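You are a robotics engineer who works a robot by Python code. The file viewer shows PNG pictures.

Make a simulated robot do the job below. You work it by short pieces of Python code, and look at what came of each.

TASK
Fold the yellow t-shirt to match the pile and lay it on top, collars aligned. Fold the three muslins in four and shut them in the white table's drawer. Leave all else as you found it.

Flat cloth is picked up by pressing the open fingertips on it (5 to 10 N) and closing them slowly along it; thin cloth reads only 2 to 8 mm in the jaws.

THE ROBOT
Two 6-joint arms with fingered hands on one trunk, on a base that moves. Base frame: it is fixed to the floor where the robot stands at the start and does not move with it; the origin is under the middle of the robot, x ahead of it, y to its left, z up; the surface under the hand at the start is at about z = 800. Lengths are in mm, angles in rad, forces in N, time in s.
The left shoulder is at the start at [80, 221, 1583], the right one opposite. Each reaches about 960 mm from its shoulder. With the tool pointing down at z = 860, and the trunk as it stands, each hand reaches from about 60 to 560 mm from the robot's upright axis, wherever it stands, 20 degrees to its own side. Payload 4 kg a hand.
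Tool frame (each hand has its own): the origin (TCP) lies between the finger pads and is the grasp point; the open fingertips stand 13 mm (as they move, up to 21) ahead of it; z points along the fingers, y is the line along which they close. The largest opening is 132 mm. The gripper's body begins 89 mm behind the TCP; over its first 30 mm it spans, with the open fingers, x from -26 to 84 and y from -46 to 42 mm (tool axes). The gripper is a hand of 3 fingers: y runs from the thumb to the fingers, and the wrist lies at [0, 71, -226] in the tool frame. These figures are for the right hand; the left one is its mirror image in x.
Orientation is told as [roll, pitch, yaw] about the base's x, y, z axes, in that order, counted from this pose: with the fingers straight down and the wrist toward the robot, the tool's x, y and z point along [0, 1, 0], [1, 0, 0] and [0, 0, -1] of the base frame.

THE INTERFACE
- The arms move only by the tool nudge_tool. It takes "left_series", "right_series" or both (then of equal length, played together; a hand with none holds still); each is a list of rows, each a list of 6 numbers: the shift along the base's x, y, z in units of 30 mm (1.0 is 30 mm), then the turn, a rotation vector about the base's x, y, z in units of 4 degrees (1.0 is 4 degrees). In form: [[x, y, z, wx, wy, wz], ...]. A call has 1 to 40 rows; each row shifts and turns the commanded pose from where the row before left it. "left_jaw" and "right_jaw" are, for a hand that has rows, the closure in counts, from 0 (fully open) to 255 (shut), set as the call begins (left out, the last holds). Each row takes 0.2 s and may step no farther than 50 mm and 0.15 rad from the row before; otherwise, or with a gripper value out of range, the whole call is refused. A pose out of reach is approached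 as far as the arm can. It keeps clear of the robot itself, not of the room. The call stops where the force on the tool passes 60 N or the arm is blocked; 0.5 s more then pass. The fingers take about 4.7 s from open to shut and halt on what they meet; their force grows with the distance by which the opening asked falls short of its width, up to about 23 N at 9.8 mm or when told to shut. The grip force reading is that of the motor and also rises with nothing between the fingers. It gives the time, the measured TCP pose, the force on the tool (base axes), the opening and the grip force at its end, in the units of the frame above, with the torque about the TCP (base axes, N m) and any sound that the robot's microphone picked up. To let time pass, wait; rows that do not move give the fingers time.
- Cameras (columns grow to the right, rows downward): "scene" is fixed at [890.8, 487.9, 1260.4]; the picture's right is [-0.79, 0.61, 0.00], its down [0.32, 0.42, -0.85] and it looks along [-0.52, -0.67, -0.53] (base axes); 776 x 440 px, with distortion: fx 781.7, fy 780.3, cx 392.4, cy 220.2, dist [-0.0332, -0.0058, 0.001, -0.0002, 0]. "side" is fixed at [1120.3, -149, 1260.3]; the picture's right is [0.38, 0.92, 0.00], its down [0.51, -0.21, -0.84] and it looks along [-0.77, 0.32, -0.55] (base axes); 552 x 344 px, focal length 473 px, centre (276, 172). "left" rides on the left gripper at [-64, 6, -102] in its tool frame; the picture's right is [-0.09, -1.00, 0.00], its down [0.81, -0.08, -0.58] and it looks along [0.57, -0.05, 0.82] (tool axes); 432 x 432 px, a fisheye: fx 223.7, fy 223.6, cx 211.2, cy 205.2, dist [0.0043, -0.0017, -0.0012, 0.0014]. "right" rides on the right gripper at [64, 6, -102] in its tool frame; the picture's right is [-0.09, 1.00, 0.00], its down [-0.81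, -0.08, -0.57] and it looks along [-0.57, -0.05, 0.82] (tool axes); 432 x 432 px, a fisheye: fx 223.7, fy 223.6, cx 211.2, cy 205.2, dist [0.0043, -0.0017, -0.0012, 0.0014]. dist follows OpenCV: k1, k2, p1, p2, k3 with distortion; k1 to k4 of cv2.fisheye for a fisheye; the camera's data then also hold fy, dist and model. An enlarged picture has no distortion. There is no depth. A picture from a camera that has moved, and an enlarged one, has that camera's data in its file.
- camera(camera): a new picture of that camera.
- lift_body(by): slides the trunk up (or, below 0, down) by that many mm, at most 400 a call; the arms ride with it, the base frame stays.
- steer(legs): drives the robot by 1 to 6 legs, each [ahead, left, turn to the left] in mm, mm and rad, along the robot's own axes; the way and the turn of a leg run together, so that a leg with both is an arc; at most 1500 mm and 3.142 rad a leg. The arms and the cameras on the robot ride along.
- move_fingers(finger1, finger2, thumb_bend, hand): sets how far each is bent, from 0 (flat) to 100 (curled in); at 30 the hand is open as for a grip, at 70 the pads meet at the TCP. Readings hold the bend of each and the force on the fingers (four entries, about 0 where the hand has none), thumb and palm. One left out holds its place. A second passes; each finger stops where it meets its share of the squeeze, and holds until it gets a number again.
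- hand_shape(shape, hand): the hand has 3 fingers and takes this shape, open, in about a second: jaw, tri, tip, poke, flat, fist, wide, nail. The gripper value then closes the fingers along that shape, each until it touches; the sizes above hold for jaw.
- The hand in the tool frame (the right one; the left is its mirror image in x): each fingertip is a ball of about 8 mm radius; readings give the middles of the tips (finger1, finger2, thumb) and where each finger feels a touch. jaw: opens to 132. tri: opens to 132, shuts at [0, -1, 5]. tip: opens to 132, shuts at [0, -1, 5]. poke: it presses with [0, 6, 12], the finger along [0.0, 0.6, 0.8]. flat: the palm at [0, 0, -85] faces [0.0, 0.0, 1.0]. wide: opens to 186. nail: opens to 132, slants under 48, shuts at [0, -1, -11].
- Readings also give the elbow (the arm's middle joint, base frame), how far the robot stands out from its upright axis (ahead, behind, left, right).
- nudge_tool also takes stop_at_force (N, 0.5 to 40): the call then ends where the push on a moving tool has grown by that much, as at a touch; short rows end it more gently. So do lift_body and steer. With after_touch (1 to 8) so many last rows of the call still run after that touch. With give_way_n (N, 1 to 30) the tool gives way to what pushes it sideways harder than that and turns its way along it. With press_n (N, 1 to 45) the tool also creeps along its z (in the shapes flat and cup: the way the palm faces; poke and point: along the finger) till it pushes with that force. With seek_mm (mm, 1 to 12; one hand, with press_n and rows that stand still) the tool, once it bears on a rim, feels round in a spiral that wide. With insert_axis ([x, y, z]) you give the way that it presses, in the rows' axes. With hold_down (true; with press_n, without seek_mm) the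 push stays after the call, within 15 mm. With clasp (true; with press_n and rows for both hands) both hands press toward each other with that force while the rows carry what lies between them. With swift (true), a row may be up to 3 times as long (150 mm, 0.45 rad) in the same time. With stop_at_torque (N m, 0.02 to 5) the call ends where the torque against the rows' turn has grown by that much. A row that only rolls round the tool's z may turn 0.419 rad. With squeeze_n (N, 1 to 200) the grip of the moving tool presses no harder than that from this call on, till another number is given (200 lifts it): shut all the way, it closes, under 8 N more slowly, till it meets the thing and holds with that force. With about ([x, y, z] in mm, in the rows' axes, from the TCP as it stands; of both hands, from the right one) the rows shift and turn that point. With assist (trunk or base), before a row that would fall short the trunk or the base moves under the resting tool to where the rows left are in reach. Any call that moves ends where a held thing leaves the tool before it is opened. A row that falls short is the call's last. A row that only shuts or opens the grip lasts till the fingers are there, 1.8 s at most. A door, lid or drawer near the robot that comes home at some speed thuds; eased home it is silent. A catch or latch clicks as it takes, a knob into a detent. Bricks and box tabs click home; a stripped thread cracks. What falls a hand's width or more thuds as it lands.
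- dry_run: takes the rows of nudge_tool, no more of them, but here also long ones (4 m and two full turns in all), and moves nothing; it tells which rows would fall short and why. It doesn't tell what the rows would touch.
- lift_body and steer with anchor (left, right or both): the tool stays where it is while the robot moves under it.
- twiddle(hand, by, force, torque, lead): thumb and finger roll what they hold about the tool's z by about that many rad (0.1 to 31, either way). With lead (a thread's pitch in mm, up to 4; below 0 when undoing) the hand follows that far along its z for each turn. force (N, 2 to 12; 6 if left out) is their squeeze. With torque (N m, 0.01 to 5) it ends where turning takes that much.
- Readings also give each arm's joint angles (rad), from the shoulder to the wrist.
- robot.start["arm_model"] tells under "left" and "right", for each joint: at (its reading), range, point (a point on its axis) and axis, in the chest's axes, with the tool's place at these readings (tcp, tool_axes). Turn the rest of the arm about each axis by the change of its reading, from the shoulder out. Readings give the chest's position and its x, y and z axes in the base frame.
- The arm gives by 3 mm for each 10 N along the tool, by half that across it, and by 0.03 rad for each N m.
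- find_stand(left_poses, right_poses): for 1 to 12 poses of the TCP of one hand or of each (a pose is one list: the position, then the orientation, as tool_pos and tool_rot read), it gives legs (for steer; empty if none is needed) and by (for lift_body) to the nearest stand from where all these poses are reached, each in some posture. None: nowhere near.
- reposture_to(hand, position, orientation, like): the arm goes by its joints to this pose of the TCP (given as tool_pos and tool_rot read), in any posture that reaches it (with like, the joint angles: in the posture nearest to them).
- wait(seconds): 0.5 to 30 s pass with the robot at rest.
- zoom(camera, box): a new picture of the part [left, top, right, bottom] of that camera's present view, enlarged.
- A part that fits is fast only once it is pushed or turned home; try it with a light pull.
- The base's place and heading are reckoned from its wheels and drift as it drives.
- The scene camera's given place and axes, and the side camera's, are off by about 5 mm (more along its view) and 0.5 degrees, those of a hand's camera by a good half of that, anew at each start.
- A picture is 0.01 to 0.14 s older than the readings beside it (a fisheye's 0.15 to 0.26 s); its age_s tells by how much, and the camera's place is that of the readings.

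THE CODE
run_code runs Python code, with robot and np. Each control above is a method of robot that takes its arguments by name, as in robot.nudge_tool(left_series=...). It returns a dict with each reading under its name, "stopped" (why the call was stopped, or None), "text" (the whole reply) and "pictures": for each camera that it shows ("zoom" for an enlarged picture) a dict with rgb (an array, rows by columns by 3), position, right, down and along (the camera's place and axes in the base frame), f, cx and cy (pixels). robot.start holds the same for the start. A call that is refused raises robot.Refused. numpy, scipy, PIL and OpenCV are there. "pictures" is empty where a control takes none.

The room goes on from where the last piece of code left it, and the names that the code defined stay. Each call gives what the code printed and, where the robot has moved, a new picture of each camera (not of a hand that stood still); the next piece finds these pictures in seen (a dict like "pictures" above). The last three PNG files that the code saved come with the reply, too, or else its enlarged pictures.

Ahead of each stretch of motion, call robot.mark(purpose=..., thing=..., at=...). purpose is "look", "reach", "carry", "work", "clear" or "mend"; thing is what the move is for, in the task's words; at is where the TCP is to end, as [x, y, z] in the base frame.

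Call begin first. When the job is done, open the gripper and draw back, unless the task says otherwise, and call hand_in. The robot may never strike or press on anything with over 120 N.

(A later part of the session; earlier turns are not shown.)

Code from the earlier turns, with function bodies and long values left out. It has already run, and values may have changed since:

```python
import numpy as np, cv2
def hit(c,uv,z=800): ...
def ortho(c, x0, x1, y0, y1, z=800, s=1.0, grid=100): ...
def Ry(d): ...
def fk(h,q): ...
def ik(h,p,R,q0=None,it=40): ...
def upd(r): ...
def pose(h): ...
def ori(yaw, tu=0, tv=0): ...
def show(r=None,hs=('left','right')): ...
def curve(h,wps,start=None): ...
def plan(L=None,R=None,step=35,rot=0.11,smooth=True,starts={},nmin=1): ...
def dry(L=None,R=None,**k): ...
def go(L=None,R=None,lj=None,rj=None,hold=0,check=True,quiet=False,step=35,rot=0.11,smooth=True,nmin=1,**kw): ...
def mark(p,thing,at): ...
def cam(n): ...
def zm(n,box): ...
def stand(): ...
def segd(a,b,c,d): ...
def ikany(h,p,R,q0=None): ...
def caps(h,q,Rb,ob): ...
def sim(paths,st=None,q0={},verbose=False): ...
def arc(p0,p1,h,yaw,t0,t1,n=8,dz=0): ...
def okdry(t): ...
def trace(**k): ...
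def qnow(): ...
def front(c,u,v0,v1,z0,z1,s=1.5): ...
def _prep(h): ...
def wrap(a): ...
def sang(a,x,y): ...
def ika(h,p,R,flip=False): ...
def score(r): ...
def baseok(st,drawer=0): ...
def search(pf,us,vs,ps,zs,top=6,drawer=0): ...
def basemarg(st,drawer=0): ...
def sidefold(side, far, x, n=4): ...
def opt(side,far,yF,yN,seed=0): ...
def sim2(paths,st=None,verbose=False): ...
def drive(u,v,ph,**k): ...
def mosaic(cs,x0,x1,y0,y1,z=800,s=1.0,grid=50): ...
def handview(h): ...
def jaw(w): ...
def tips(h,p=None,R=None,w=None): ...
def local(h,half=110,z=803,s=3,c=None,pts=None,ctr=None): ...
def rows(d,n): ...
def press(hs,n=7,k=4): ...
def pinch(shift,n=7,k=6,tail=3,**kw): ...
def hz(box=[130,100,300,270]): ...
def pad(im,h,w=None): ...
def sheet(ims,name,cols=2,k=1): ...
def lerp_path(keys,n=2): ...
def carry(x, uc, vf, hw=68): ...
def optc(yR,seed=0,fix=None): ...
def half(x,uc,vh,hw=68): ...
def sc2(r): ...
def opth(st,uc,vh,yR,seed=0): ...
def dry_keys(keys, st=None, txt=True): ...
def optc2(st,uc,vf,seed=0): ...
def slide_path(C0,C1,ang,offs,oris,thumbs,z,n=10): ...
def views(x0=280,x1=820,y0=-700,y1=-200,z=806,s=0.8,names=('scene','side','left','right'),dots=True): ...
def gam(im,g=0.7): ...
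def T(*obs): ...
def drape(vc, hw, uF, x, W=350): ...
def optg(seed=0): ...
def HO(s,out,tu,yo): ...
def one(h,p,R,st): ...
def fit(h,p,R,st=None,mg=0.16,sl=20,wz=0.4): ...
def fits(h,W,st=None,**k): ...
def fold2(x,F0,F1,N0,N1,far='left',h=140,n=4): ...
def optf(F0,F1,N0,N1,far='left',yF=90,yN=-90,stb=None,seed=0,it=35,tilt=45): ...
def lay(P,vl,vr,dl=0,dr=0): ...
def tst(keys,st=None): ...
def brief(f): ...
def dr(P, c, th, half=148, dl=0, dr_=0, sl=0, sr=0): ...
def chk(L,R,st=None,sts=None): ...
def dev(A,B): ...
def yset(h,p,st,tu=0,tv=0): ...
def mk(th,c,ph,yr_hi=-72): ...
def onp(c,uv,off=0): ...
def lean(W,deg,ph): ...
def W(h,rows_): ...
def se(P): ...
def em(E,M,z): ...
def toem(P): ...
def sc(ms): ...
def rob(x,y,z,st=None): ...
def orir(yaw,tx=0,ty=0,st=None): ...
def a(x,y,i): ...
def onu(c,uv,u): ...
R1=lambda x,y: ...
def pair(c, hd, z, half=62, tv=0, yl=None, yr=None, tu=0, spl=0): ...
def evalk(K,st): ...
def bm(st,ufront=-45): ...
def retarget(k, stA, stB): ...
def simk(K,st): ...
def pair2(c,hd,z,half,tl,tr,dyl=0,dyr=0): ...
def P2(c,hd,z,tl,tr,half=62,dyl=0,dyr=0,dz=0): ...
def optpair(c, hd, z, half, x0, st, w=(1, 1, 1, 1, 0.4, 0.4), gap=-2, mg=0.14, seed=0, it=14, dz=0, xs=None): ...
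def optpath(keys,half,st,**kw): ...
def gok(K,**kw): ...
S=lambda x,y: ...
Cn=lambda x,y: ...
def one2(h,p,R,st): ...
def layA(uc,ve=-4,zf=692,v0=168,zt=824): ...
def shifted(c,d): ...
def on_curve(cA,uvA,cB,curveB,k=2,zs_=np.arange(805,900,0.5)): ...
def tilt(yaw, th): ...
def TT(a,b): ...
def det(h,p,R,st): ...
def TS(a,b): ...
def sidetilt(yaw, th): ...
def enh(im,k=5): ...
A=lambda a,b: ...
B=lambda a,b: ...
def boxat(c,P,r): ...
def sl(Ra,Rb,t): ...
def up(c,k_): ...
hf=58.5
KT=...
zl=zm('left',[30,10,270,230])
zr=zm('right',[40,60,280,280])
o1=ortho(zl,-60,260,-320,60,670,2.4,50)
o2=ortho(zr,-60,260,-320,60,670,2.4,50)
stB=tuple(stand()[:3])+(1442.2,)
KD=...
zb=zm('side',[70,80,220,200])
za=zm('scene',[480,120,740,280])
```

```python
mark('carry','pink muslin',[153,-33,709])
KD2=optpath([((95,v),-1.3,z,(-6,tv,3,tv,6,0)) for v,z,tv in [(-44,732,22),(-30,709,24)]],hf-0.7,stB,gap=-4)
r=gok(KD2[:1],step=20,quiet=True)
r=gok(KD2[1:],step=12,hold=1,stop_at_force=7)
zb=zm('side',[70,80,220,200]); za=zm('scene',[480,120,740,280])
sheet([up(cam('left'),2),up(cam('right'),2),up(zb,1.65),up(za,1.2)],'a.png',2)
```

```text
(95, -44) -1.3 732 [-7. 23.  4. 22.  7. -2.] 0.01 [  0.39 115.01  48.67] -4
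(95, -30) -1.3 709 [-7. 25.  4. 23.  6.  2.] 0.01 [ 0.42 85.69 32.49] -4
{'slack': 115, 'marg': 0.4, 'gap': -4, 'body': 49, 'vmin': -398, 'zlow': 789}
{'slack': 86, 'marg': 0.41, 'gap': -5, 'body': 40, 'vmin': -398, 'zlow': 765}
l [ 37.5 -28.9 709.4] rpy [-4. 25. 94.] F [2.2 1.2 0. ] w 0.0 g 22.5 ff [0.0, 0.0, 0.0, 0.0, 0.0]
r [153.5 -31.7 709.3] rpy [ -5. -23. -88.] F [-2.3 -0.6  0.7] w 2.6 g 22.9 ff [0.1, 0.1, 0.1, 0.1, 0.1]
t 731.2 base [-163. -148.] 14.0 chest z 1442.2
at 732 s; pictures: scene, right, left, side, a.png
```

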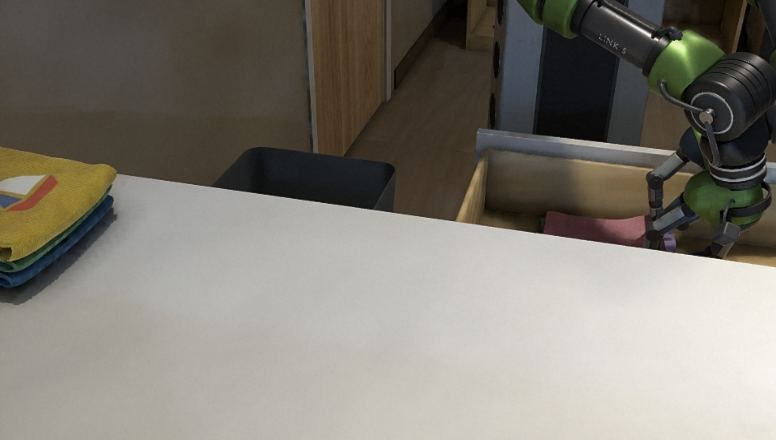

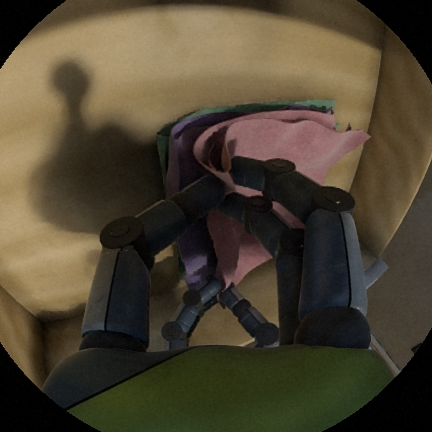

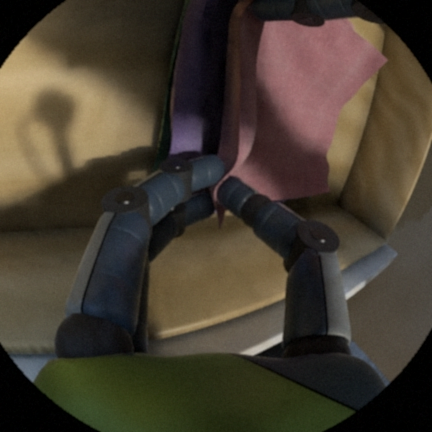

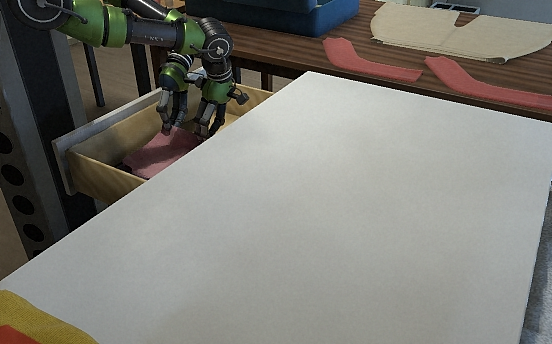

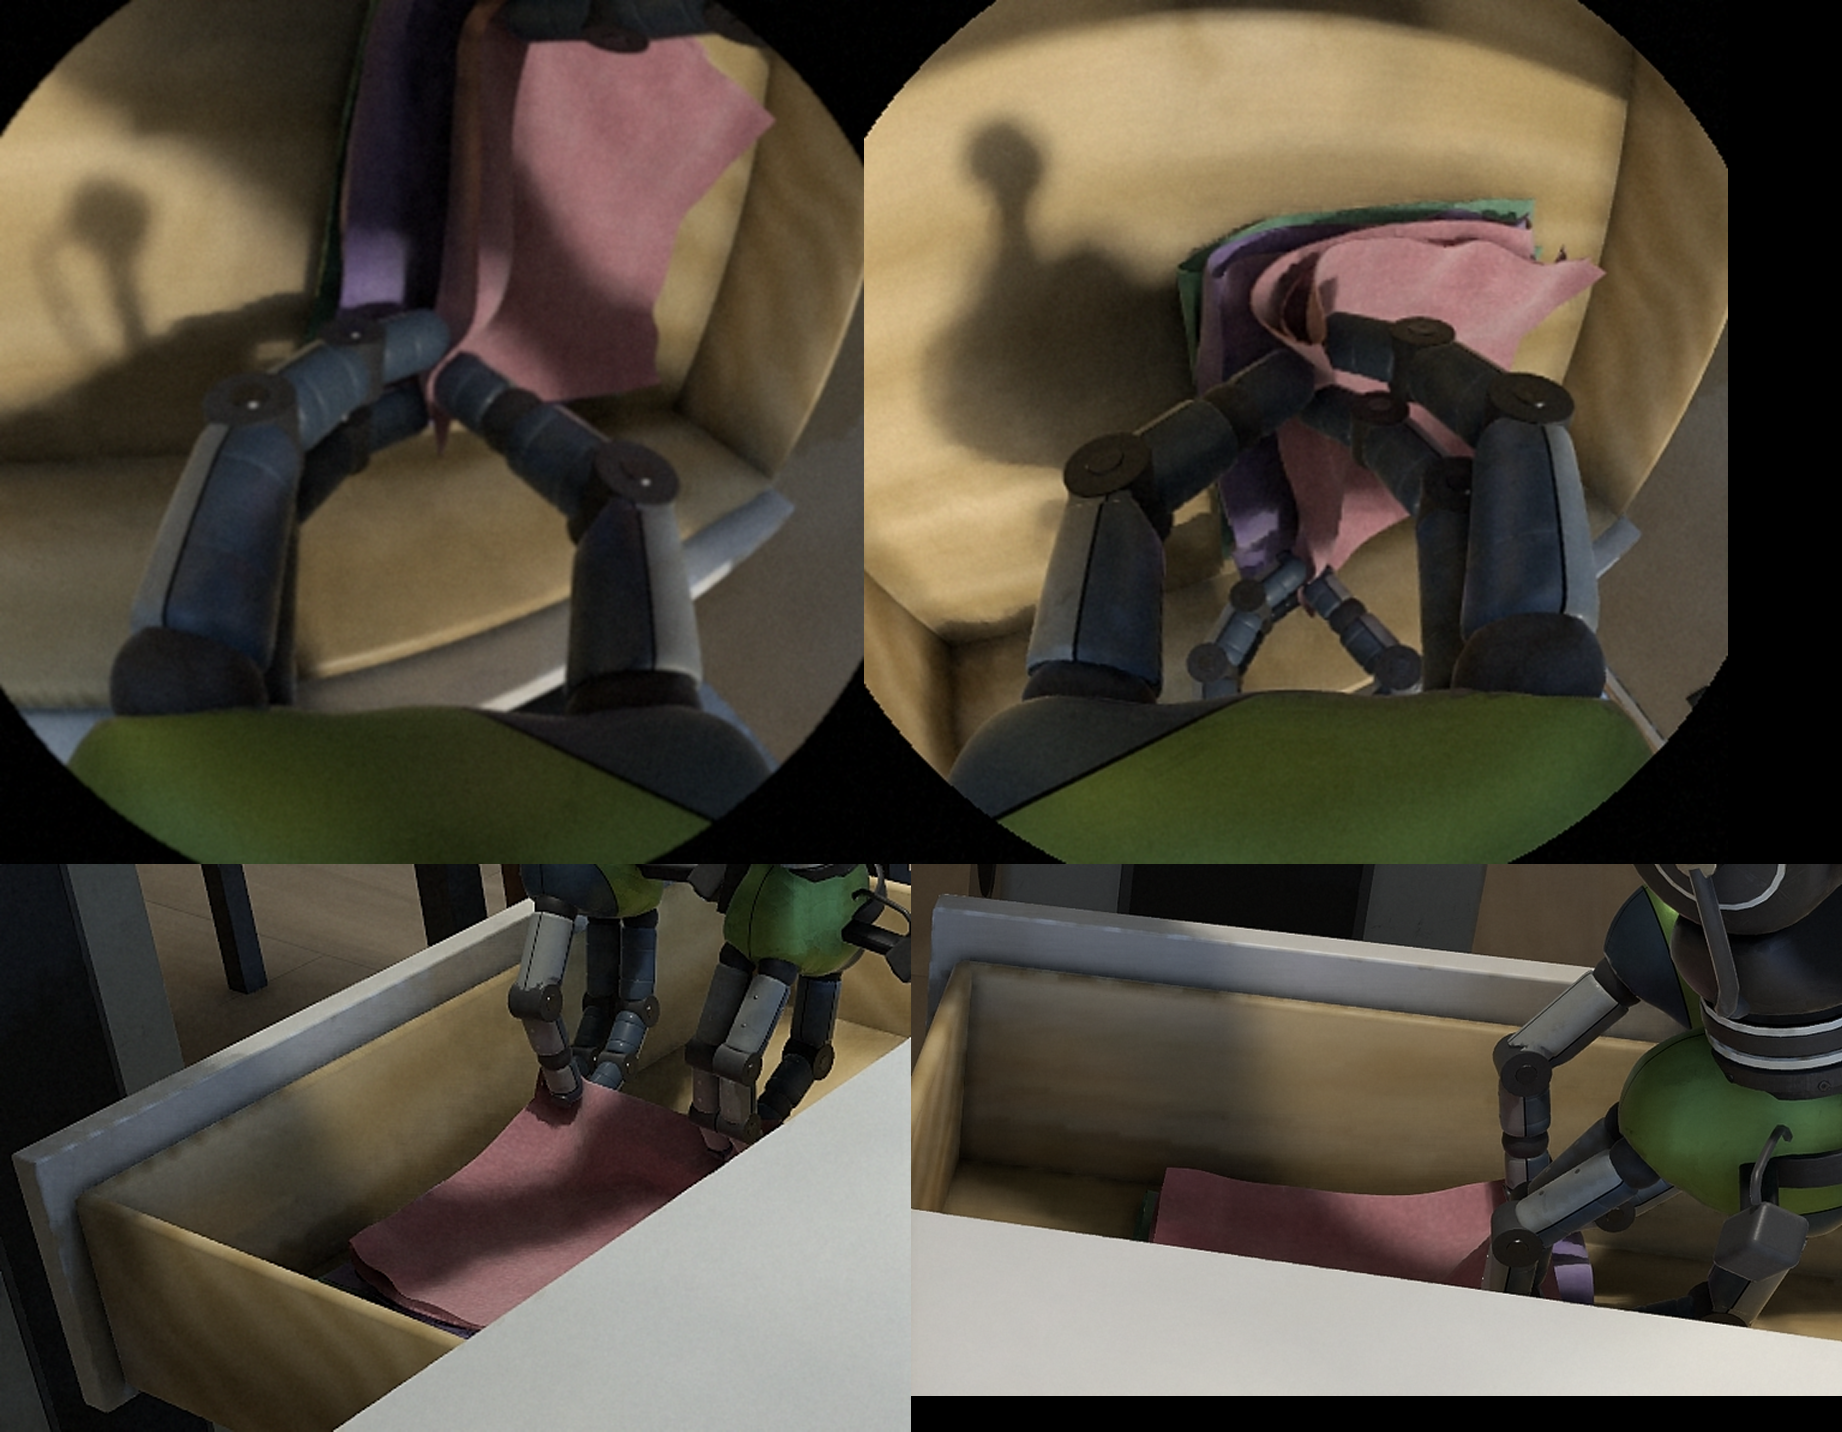

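```python
mark('clear','pink muslin',[165,-30,880])
r=upd(robot.nudge_tool(left_series=rows((0,10,1),4),right_series=rows((0,10,1),4),left_jaw=jaw(24),right_jaw=jaw(24)))
KU=optpath([((95,-4),-1.3,720,(-6,22,3,22,6,0)),((95,4),-1.3,755,(-6,18,3,18,6,0)),((96,-10),-1.3,825,(-8,10,2,10,6,0))],59,stB,gap=-4)
r=gok(KU,step=22,hold=2)
zl=zm('left',[90,0,370,230]); zr=zm('right',[100,50,360,290])
o1=ortho(zl,-60,260,-300,80,682,2.4,50); o2=ortho(zr,-60,260,-300,80,682,2.4,50)
zb=zm('side',[70,100,220,200]); za=zm('scene',[500,170,720,280])
sheet([o1,o2,up(zb,1.65),up(za,1.2)],'a.png',2)
```

```text
(95, -4) -1.3 720 [-7. 23.  4. 21.  7.  0.] 0.01 [ 0.43 85.58 16.19] -1
(95, 4) -1.3 755 [-7. 18.  4. 18.  7.  2.] 0.01 [  0.43 114.69  17.63] -2
(96, -10) -1.3 825 [-8. 10.  2. 10.  6.  0.] 0 [  0.36 195.34  55.09] -3
{'slack': 82, 'marg': 0.43, 'gap': -3, 'body': 23, 'vmin': -398, 'zlow': 766}
l [ 37.2  -8.9 825.5] rpy [-7. 11. 94.] F [ 0.4  1.1 -0.8] w 26.0 g 0.1 ff [0.1, 0.0, 0.0, 0.0, 0.0]
r [155.6 -11.6 825.6] rpy [ -2. -10. -91.] F [-0.6  0.1 -0.3] w 23.7 g 0.1 ff [0.0, 0.1, 0.2, 0.1, 0.0]
t 736.1 base [-163. -148.] 14.0 chest z 1442.2
at 736 s; pictures: scene, right, left, side, a.png
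```

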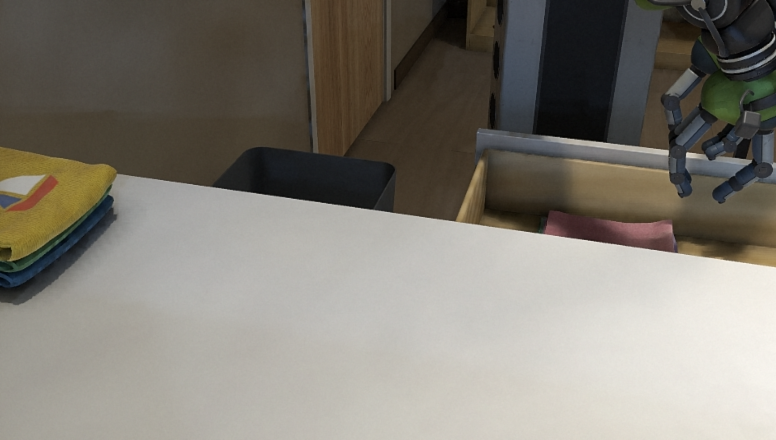

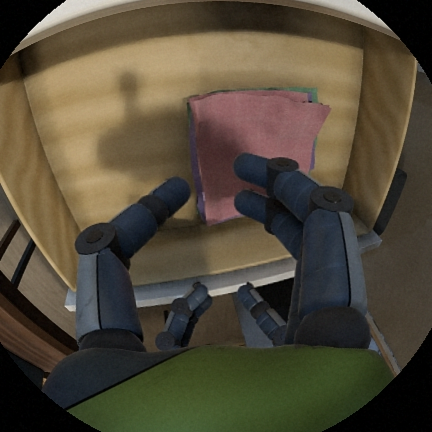

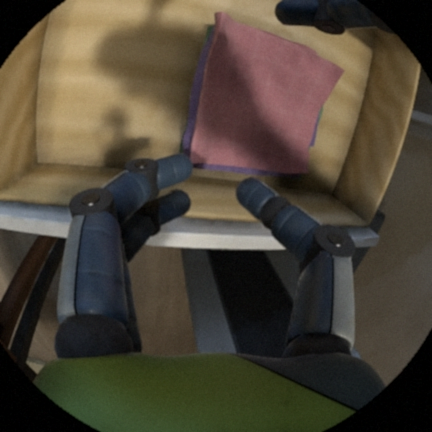

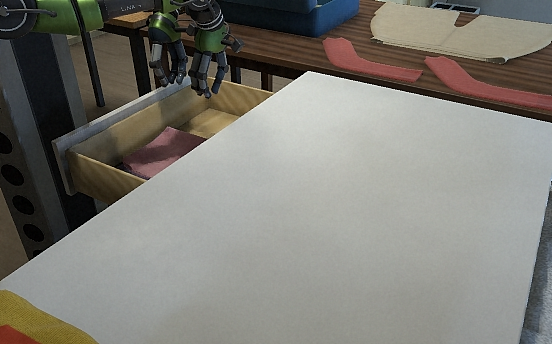

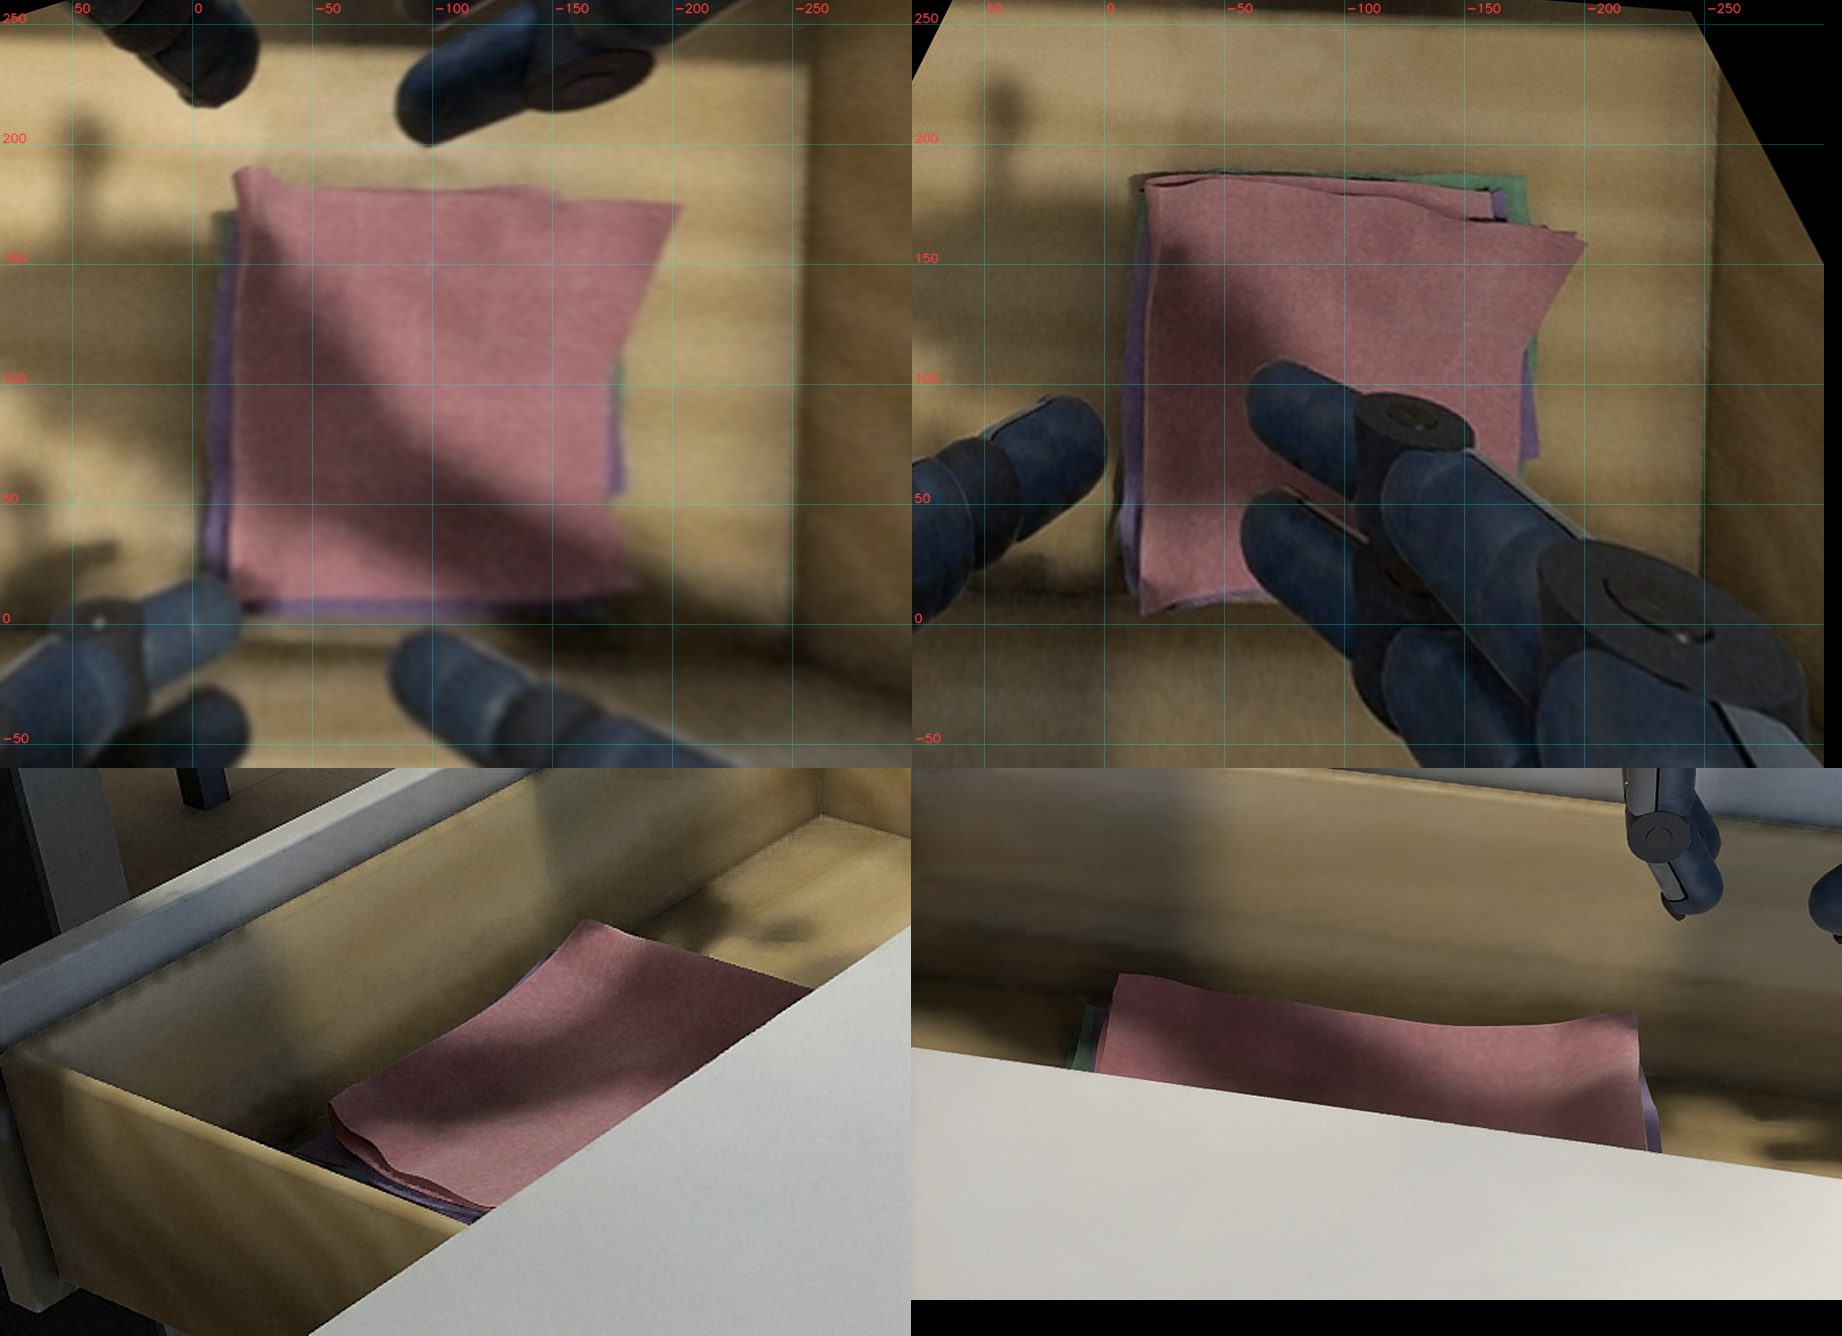

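```python
zr=zm('right',[285,75,345,135]); zl=zm('left',[295,35,355,95])
zr2=zm('right',[175,75,235,135]); zl2=zm('left',[195,0,255,60])
sheet([up(zr,2),up(zl,2),up(zr2,2),up(zl2,2)],'a.png',2)
```

```text
at 736 s; pictures: a.png
```

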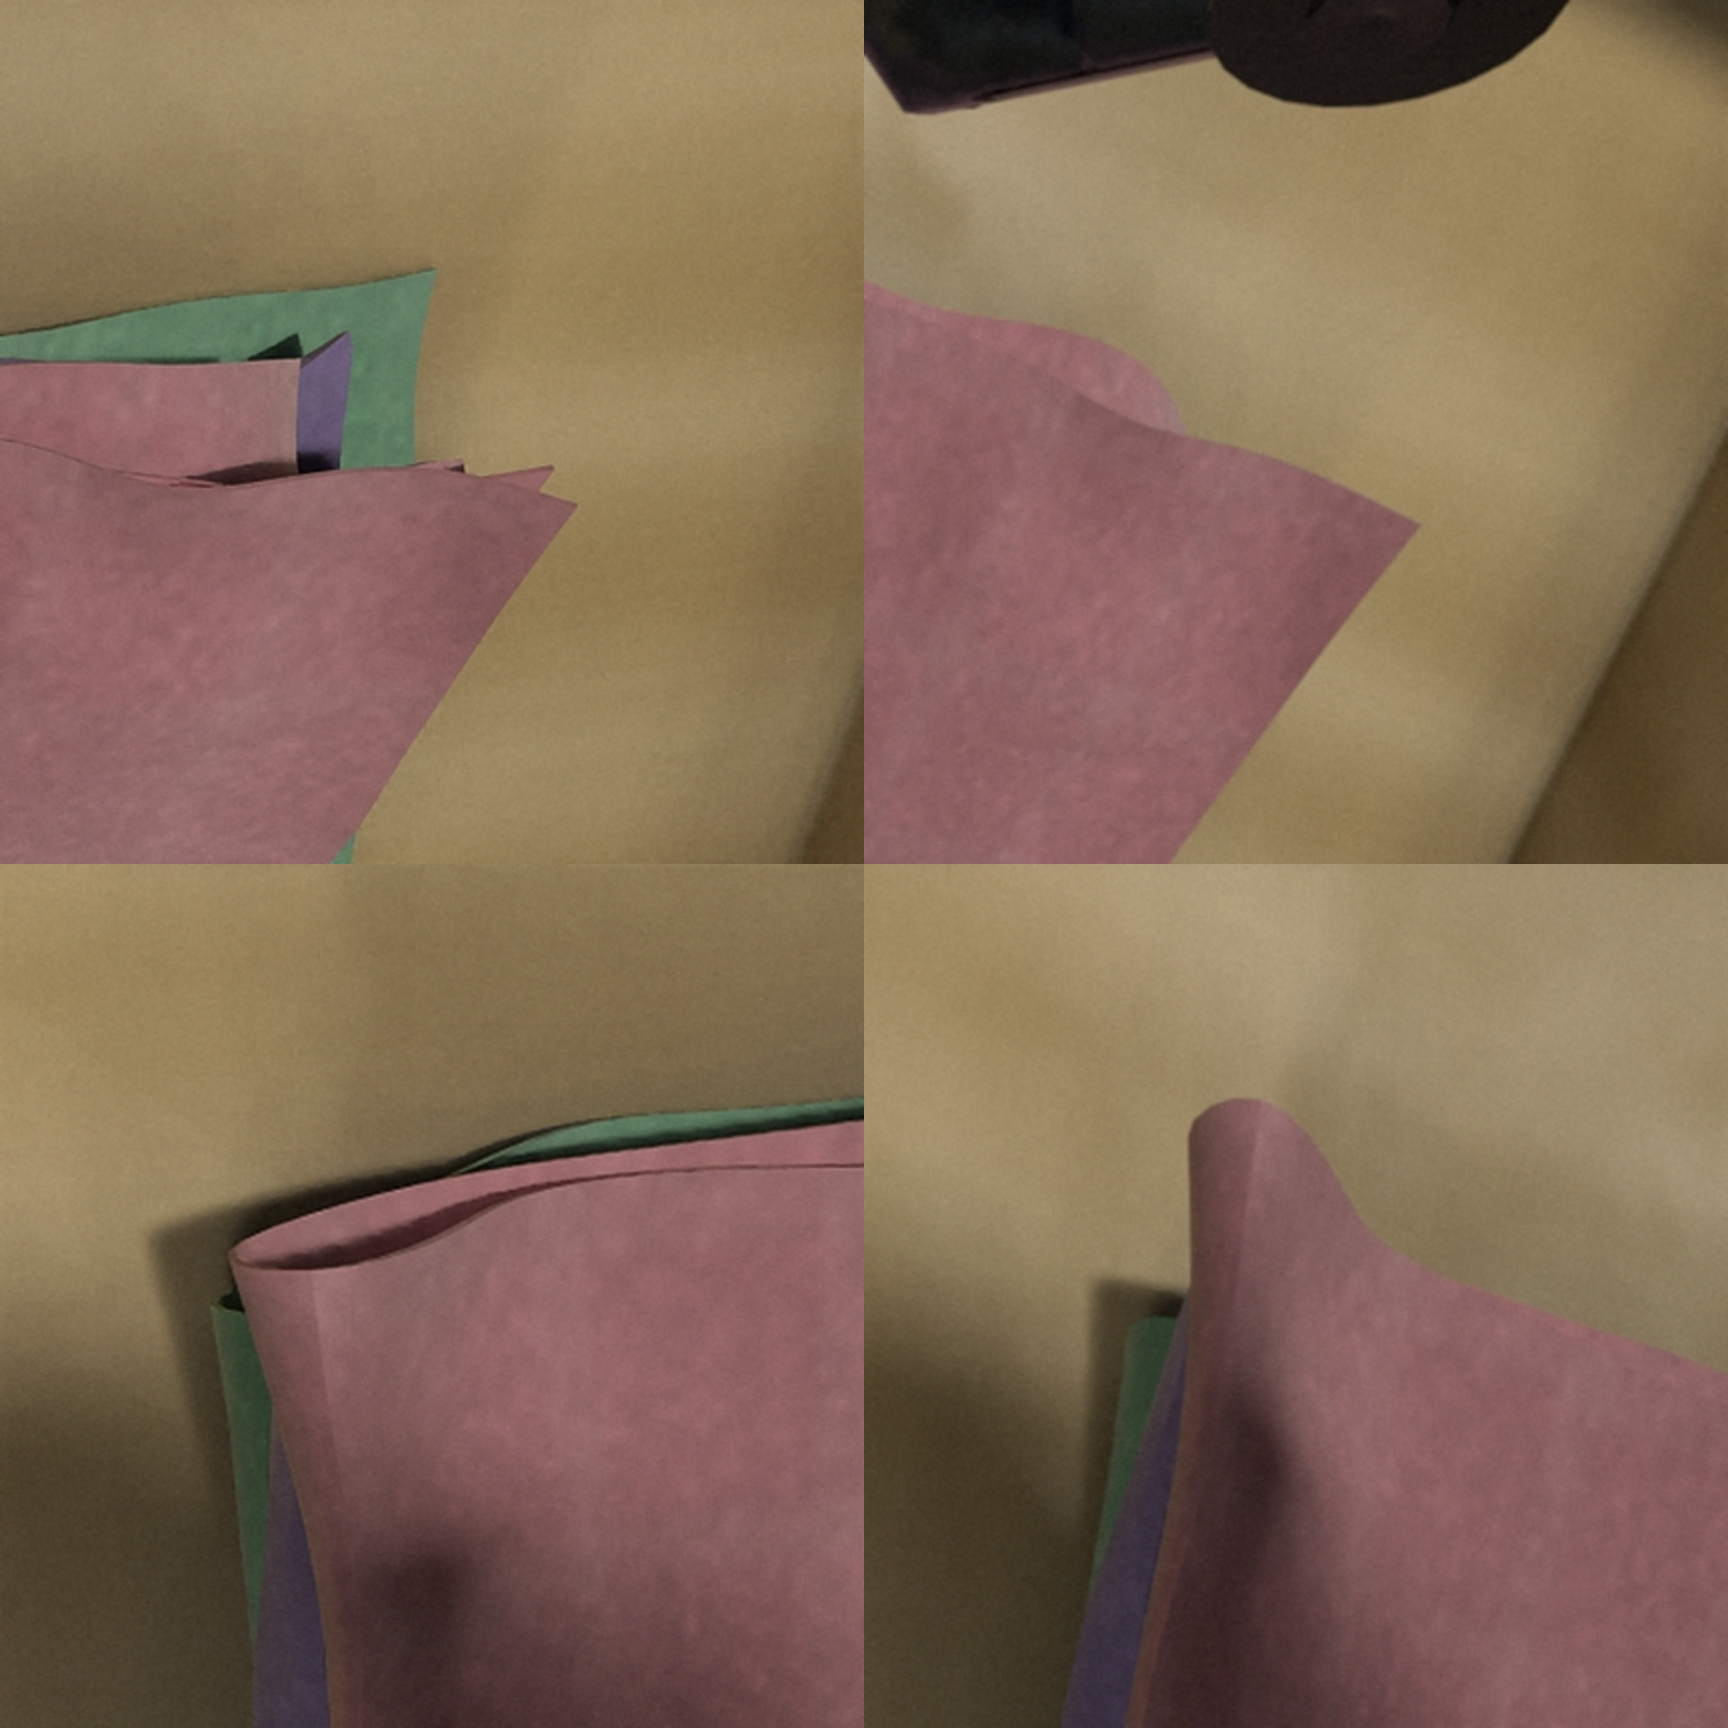

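```python
top=T((zr,(577/2,504/2)),(zl,((1420-864)/2,524/2)))
for nm,px in [('bottom',(300,358)),('2nd',(465,465)),('3rd',(553,466)),('top',(577,504)),('purple',(347,332)),('green',(436,268))]:
    print(nm,[np.round(hit(zr,(px[0]/2,px[1]/2),z)[:2]).tolist() for z in (655,665,675,685,695)])
T((zr,(150/2,362/2)),(zl,((1100-864)/2,340/2)))
T((zr2,(232/2,(1255-864)/2)),(zl2,((1190-864)/2,(1140-864)/2)))
T((zr2,(213/2,(1305-864)/2)),(zl2,((1130-864)/2,(1325-864)/2)))
```

```text
[ 165. -181.  708.] [0.5, 0.5]
bottom [[175.0, -179.0], [177.0, -172.0], [179.0, -165.0], [180.0, -159.0], [182.0, -152.0]]
2nd [[159.0, -206.0], [161.0, -198.0], [164.0, -191.0], [166.0, -183.0], [168.0, -175.0]]
3rd [[157.0, -219.0], [159.0, -211.0], [162.0, -203.0], [164.0, -195.0], [167.0, -187.0]]
top [[151.0, -224.0], [154.0, -216.0], [157.0, -208.0], [159.0, -199.0], [162.0, -191.0]]
purple [[177.0, -185.0], [179.0, -178.0], [181.0, -171.0], [182.0, -164.0], [184.0, -158.0]]
green [[183.0, -196.0], [184.0, -188.0], [186.0, -181.0], [187.0, -174.0], [189.0, -167.0]]
[ 183. -139.  684.] [1.7, 1.7]
[185. -17. 685.] [0.0, 0.0]
[176. -16. 658.] [0.0, 0.0]
at 736 s; pictures: none, as the robot has not moved
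```

```python
cl=cam('left'); cr=cam('right')
o1=ortho(cl,-130,60,-340,260,774,1.6,50); o2=ortho(cr,-130,60,-340,260,774,1.6,50); o3=ortho(cr,200,340,-340,260,802,1.6,50)
sheet([o1,o2,o3],'a.png',1,1.6)
for tu in (-10,-20,-30,-40):
    print(tu,[np.round(one2('left',(u,-41,750),ori(90,tu),stB),2).tolist() for u in (-75,0,120,240)])
```

```text
-10 [[-0.04, 245.57, 87.11], [0.22, 235.85, 102.3], [0.78, 197.79, 88.46], [0.8, 137.08, 106.49]]
-20 [[-0.18, 235.92, 55.1], [0.07, 232.19, 104.44], [0.6, 203.14, 91.47], [0.89, 149.8, 94.6]]
-30 [[-0.67, 217.2, 29.51], [-0.04, 218.92, 88.34], [0.43, 198.73, 95.5], [0.7, 153.29, 87.48]]
-40 [[-0.92, 190.9, 14.12], [-0.07, 197.14, 60.87], [0.28, 184.94, 99.7], [0.51, 147.29, 87.16]]
at 736 s; pictures: a.png
```

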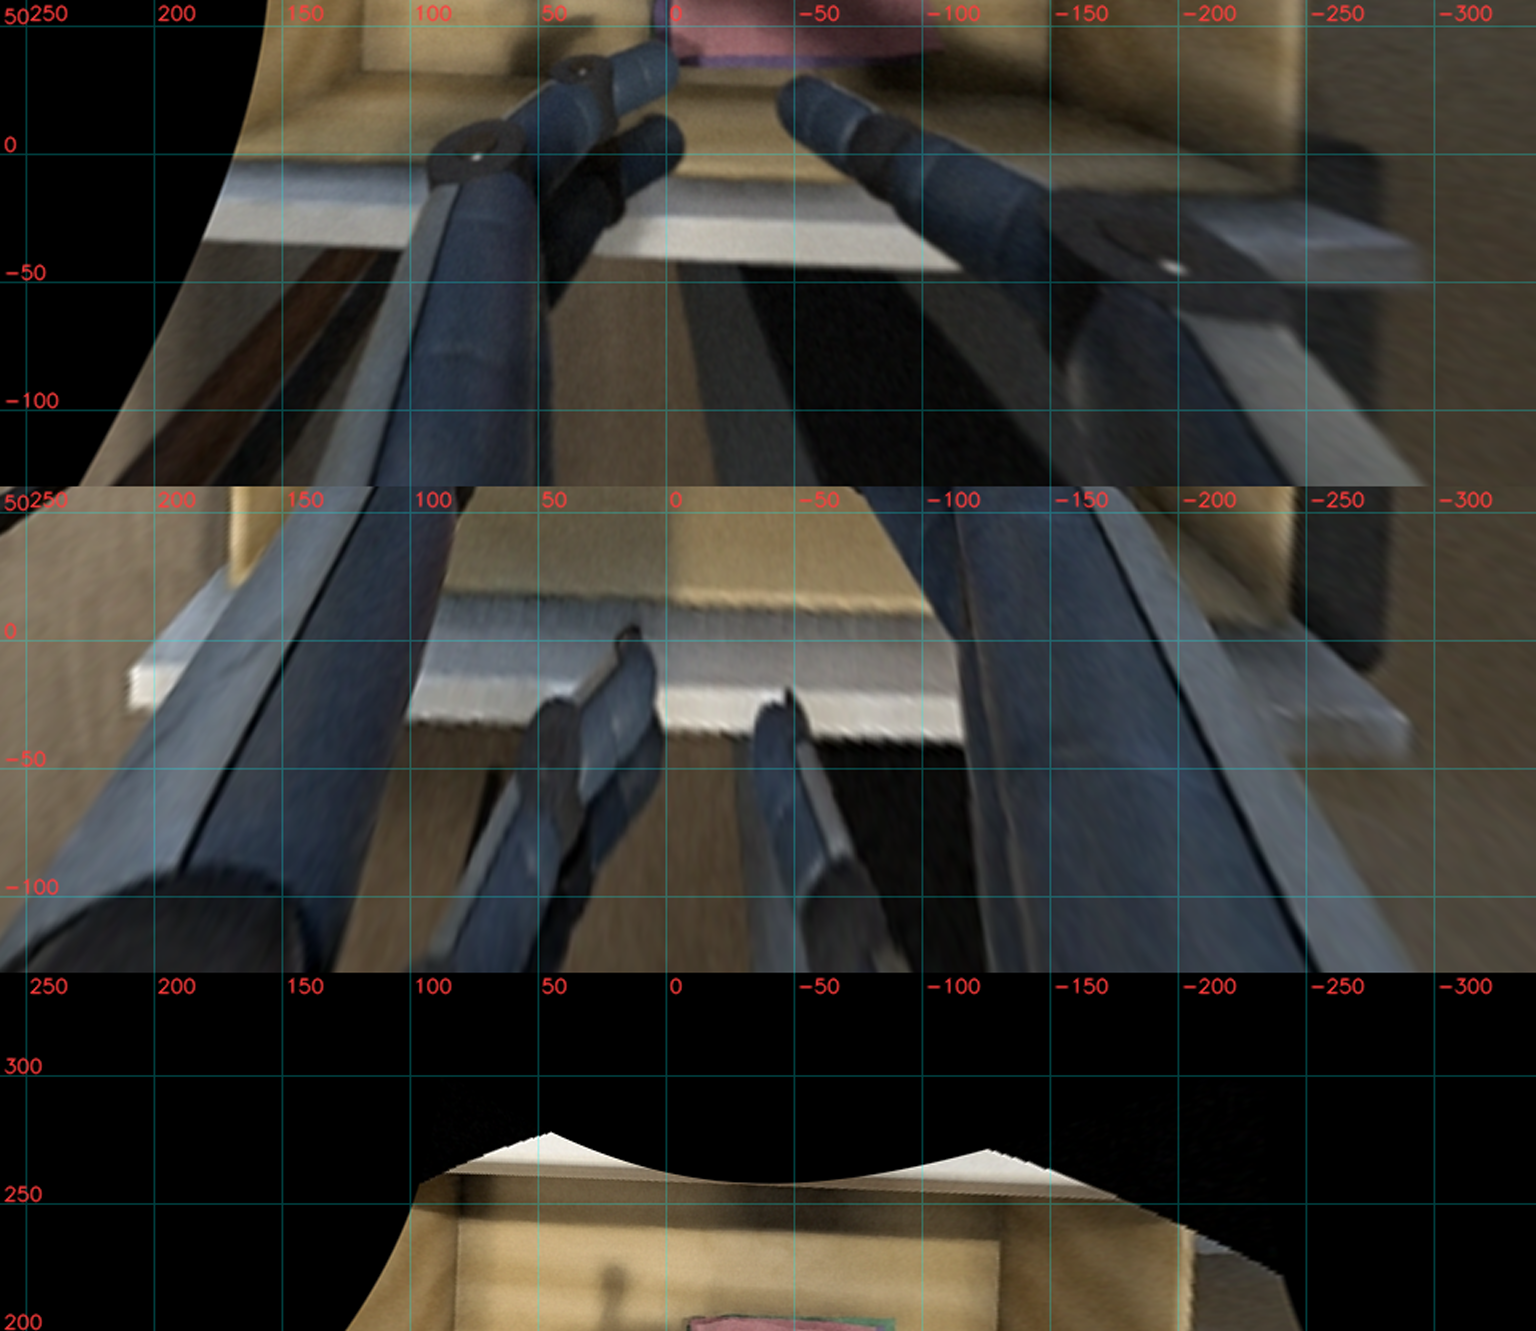

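```python
for v in (-41,-70):
  for yw in (-90,-110):
    for tu in (0,-10,-20,-30):
        print('R',v,yw,tu,[np.round(one2('right',(u,v,745),ori(yw,tu,0),stB),2).tolist() for u in (-80,0,120,240)])
for v in (-41,-70):
  for yw in (90,110):
    for tu,tv in ((0,0),(-10,0),(-10,-10),(-10,10),(-20,-10)):
        print('L',v,yw,tu,tv,[np.round(one2('left',(u,v,745),ori(yw,tu,tv),stB),2).tolist() for u in (-80,0,120,240)])
```

```text
R -41 -90 0 [[0.18, 192.22, 76.46], [0.08, 193.43, 98.63], [0.67, 172.88, 100.78], [0.85, 128.21, 108.88]]
R -41 -90 -10 [[0.18, 184.18, 43.61], [-0.03, 191.28, 92.66], [0.52, 179.43, 103.49], [0.68, 142.35, 103.15]]
R -41 -90 -20 [[0.04, 167.77, 6.74], [0.25, 180.26, 77.76], [0.24, 176.98, 105.68], [0.5, 147.97, 98.12]]
R -41 -90 -30 [[-0.07, 144.18, -27.85], [0.2, 161.22, 49.78], [-0.13, 165.72, 100.01], [0.31, 144.66, 100.11]]
R -41 -110 0 [[0.24, 187.59, 59.2], [0.34, 192.46, 94.51], [0.09, 177.26, 102.96], [0.52, 137.22, 105.62]]
R -41 -110 -10 [[0.1, 174.27, 21.53], [0.41, 184.78, 84.46], [-0.09, 178.33, 104.23], [0.44, 146.27, 99.82]]
R -41 -110 -20 [[-0.02, 153.21, -14.28], [0.26, 168.65, 63.35], [0.28, 170.38, 102.75], [0.23, 146.44, 99.22]]
R -41 -110 -30 [[-0.12, 125.84, -47.14], [0.13, 145.25, 30.49], [0.51, 154.04, 95.89], [-0.05, 137.7, 102.14]]
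R -70 -90 0 [[0.23, 204.27, 73.9], [0.11, 205.52, 101.68], [0.71, 184.49, 98.59], [0.89, 138.93, 105.47]]
R -70 -90 -10 [[0.13, 196.05, 36.6], [-0.01, 203.31, 89.46], [0.54, 191.19, 102.89], [0.71, 153.34, 95.43]]
R -70 -90 -20 [[-0.01, 179.28, -0.27], [0.3, 192.04, 75.27], [0.32, 188.69, 104.55], [0.52, 159.07, 93.12]]
R -70 -90 -30 [[-0.13, 155.2, -34.86], [0.16, 172.59, 42.76], [-0.13, 177.18, 101.18], [0.31, 155.69, 97.65]]
R -70 -110 0 [[0.2, 199.78, 52.18], [0.35, 204.76, 95.27], [0.18, 189.2, 101.71], [0.6, 148.33, 100.13]]
R -70 -110 -10 [[0.05, 186.14, 14.52], [0.39, 196.9, 80.84], [-0.12, 190.3, 106.75], [0.49, 157.56, 93.7]]
R -70 -110 -20 [[-0.08, 164.63, -21.29], [0.22, 180.41, 56.34], [0.26, 182.18, 102.08], [0.3, 157.73, 96.36]]
R -70 -110 -30 [[-0.18, 136.73, -54.15], [0.08, 156.51, 23.47], [0.49, 165.49, 98.6], [-0.1, 148.82, 100.64]]
L -41 90 0 0 [[0.06, 241.03, 103.71], [0.4, 224.81, 96.36], [0.72, 178.78, 85.92], [0.67, 112.2, 115.8]]
L -41 90 -10 0 [[-0.05, 240.84, 82.73], [0.22, 230.99, 102.39], [0.78, 193.29, 88.5], [0.81, 133.03, 106.8]]
L -41 90 -10 -10 [[0.07, 243.19, 67.27], [0.34, 233.44, 103.29], [0.81, 195.75, 97.77], [0.85, 135.42, 107.18]]
L -41 90 -10 10 [[-0.21, 228.13, 105.58], [0.16, 218.33, 82.76], [0.76, 181.22, 74.64], [0.74, 121.93, 107.89]]
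L -41 90 -20 -10 [[-0.16, 233.16, 30.12], [0.21, 229.9, 95.69], [0.67, 201.38, 101.09], [0.82, 148.56, 98.93]]
L -41 110 0 0 [[-0.0, 242.87, 94.14], [0.3, 230.53, 102.22], [0.82, 189.45, 88.3], [0.9, 126.54, 109.95]]
L -41 110 -10 0 [[-0.05, 236.55, 60.14], [0.13, 230.66, 105.09], [0.67, 198.42, 91.61], [0.8, 142.56, 100.56]]
L -41 110 -10 -10 [[0.0, 237.94, 43.31], [0.23, 232.17, 101.32], [0.66, 200.02, 100.05], [0.76, 144.18, 103.62]]
L -41 110 -10 10 [[-0.24, 224.94, 85.02], [0.05, 219.0, 91.98], [0.64, 187.19, 77.62], [0.87, 132.15, 100.6]]
L -41 110 -20 -10 [[-0.36, 222.28, 7.8], [0.1, 222.71, 84.61], [0.42, 199.76, 103.24], [0.56, 151.84, 95.85]]
L -70 90 0 0 [[0.17, 236.79, 97.8], [0.46, 220.71, 102.23], [0.78, 175.03, 92.55], [0.72, 108.86, 115.74]]
L -70 90 -10 0 [[0.09, 236.6, 71.08], [0.3, 226.84, 103.82], [0.81, 189.42, 95.44], [0.87, 129.57, 107.5]]
L -70 90 -10 -10 [[0.01, 236.52, 60.26], [0.45, 226.9, 100.26], [0.84, 189.68, 101.4], [0.89, 129.97, 108.02]]
L -70 90 -10 10 [[-0.09, 226.22, 88.35], [0.21, 216.45, 101.12], [0.78, 179.48, 85.32], [0.81, 120.36, 108.06]]
L -70 90 -20 -10 [[-0.11, 226.66, 22.72], [0.34, 223.44, 89.29], [0.66, 195.27, 105.36], [0.78, 143.01, 102.49]]
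L -70 110 0 0 [[-0.1, 238.36, 84.31], [0.38, 226.12, 105.45], [0.83, 185.38, 95.23], [0.91, 122.91, 110.38]]
L -70 110 -10 0 [[0.01, 232.09, 47.18], [0.24, 226.25, 103.69], [0.61, 194.29, 98.15], [0.74, 138.82, 103.67]]
L -70 110 -10 -10 [[0.01, 231.12, 36.3], [0.05, 225.42, 96.83], [0.63, 193.69, 103.19], [0.73, 138.45, 104.96]]
L -70 110 -10 10 [[-0.09, 222.77, 66.01], [0.11, 216.86, 103.19], [0.67, 185.18, 88.64], [0.8, 130.33, 102.67]]
L -70 110 -20 -10 [[-0.27, 215.72, -0.03], [0.17, 216.15, 77.38], [0.41, 193.48, 104.26], [0.53, 146.09, 99.71]]
at 736 s; pictures: none, as the robot has not moved
```

```python
K=[(((0,-30,830),ori(93,-6,5)),((172,-70,850),ori(-86,0,4))),
   (((-55,-60,822),ori(90,-4,0)),((185,-190,895),ori(-72,-14,0))),
   (((-82,-72,790),ori(88,-4,-3)),((180,-290,930),ori(-60,-26,0))),
   (((-82,-72,750),ori(88,-4,-3)),((170,-330,945),ori(-55,-32,0)))]
print(evalk(K,stB).round(2).T)
plan([k_[0] for k_ in K],[k_[1] for k_ in K]); print(sim2(trace()))
KP=[((0,-75,750),ori(90,-10,-3)),((100,-79,750),ori(90,-20,0)),((205,-83,750),ori(90,-25,0))]
print([np.round(one2('left',p,R,stB),2).tolist() for p,R in KP], [simk([(kp,K[-1][1])],stB)['gap'] for kp in KP])
```

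```text
[[  0.22   0.64   0.16   0.33   0.19   0.15   0.19   0.1 ]
 [308.02 247.97 311.66 338.39 282.43 391.92 243.57 408.99]
 [ 86.99  93.59 102.65  61.05  89.57 -20.83  89.08 -58.  ]]
{'slack': 196, 'marg': 0.1, 'gap': -3, 'body': -55, 'vmin': -460, 'zlow': 817}
[[0.36, 231.74, 102.9], [0.58, 204.28, 103.07], [0.67, 163.55, 95.81]] [231, 214, 198]
at 736 s; pictures: none, as the robot has not moved
```

```python
for p in [(230,-260,930),(260,-300,930),(280,-300,950),(300,-280,950)]:
    print(p,[np.round(one2('right',p,ori(y_,tu,tv),stB),2).tolist() for y_,tu,tv in ((-85,0,0),(-80,-10,0),(-70,-20,-10))])
K=[(((0,-30,830),ori(93,-6,5)),((175,-65,852),ori(-88,0,5))),
   (((-55,-60,822),ori(90,-4,0)),((225,-170,895),ori(-85,-4,0))),
   (((-82,-72,790),ori(88,-4,-3)),((268,-255,925),ori(-82,-8,-2))),
   (((-82,-72,750),ori(88,-4,-3)),((285,-300,940),ori(-80,-10,-4)))]
print(evalk(K,stB).round(2).T)
plan([k_[0] for k_ in K],[k_[1] for k_ in K]); print(sim2(trace()))
print([simk([(kp,K[-1][1])],stB)['gap'] for kp in KP])
```

```text
(230, -260, 930) [[0.14, 327.08, 48.32], [0.24, 347.94, 25.29], [0.23, 347.49, -5.64]]
(260, -300, 930) [[0.04, 305.31, 72.45], [0.13, 327.64, 40.65], [0.1, 325.57, 14.36]]
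(280, -300, 950) [[-0.0, 303.81, 97.31], [0.08, 327.81, 65.03], [0.06, 327.96, 38.55]]
(300, -280, 950) [[0.04, 289.14, 108.26], [0.12, 313.87, 83.68], [0.12, 316.97, 55.8]]
[[  0.22   0.65   0.16   0.45   0.19   0.23   0.19   0.09]
 [308.02 245.78 311.66 301.14 282.43 313.94 243.57 311.95]
 [ 86.99  95.18 102.65  63.46  89.57  54.65  89.08  66.87]]
{'slack': 196, 'marg': 0.09, 'gap': -3, 'body': 1, 'vmin': -447, 'zlow': 817}
[215, 239, 198]
at 736 s; pictures: none, as the robot has not moved
```

```python
K=[(((0,-30,830),ori(93,-6,5)),((185,-60,850),ori(-89,1,5))),
   (((-55,-60,822),ori(90,-4,0)),((240,-150,885),ori(-88,-2,0))),
   (((-82,-72,790),ori(88,-4,-3)),((285,-220,910),ori(-88,-6,0))),
   (((-82,-72,750),ori(88,-4,-3)),((305,-255,920),ori(-88,-8,0)))]
print(evalk(K,stB).round(2).T, [simk([(kp,K[-1][1])],stB)['gap'] for kp in KP])
mark('reach',"white table's drawer",[-82,-72,750])
r=gok(K,step=28,hold=1)
sheet([up(cam('left'),2),up(zm('side',[30,40,200,220]),1.6)],'a.png',2)
```

```text
[[  0.22   0.66   0.16   0.52   0.19   0.37   0.19   0.3 ]
 [308.02 236.11 311.66 277.   282.43 289.8  243.57 290.53]
 [ 86.99  96.99 102.65  75.58  89.57  73.96  89.08  80.03]] [220, 209, 157]
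{'slack': 196, 'marg': 0.3, 'gap': -3, 'body': 1, 'vmin': -422, 'zlow': 817}
l [-82.4 -72.3 750. ] rpy [-4. -3. 88.] F [ 0.   0.5 -0.2] w 26.0 g 0.0 ff [0.1, 0.0, 0.0, 0.0, 0.1]
r [ 304.8 -254.9  919.6] rpy [  8.  -0. -88.] F [-1.1  0.4 -0.5] w 23.7 g 0.0 ff [0.0, 0.0, 0.0, 0.0, 0.0]
t 739.0 base [-163. -148.] 14.0 chest z 1442.2
at 739 s; pictures: scene, right, left, side, a.png
```

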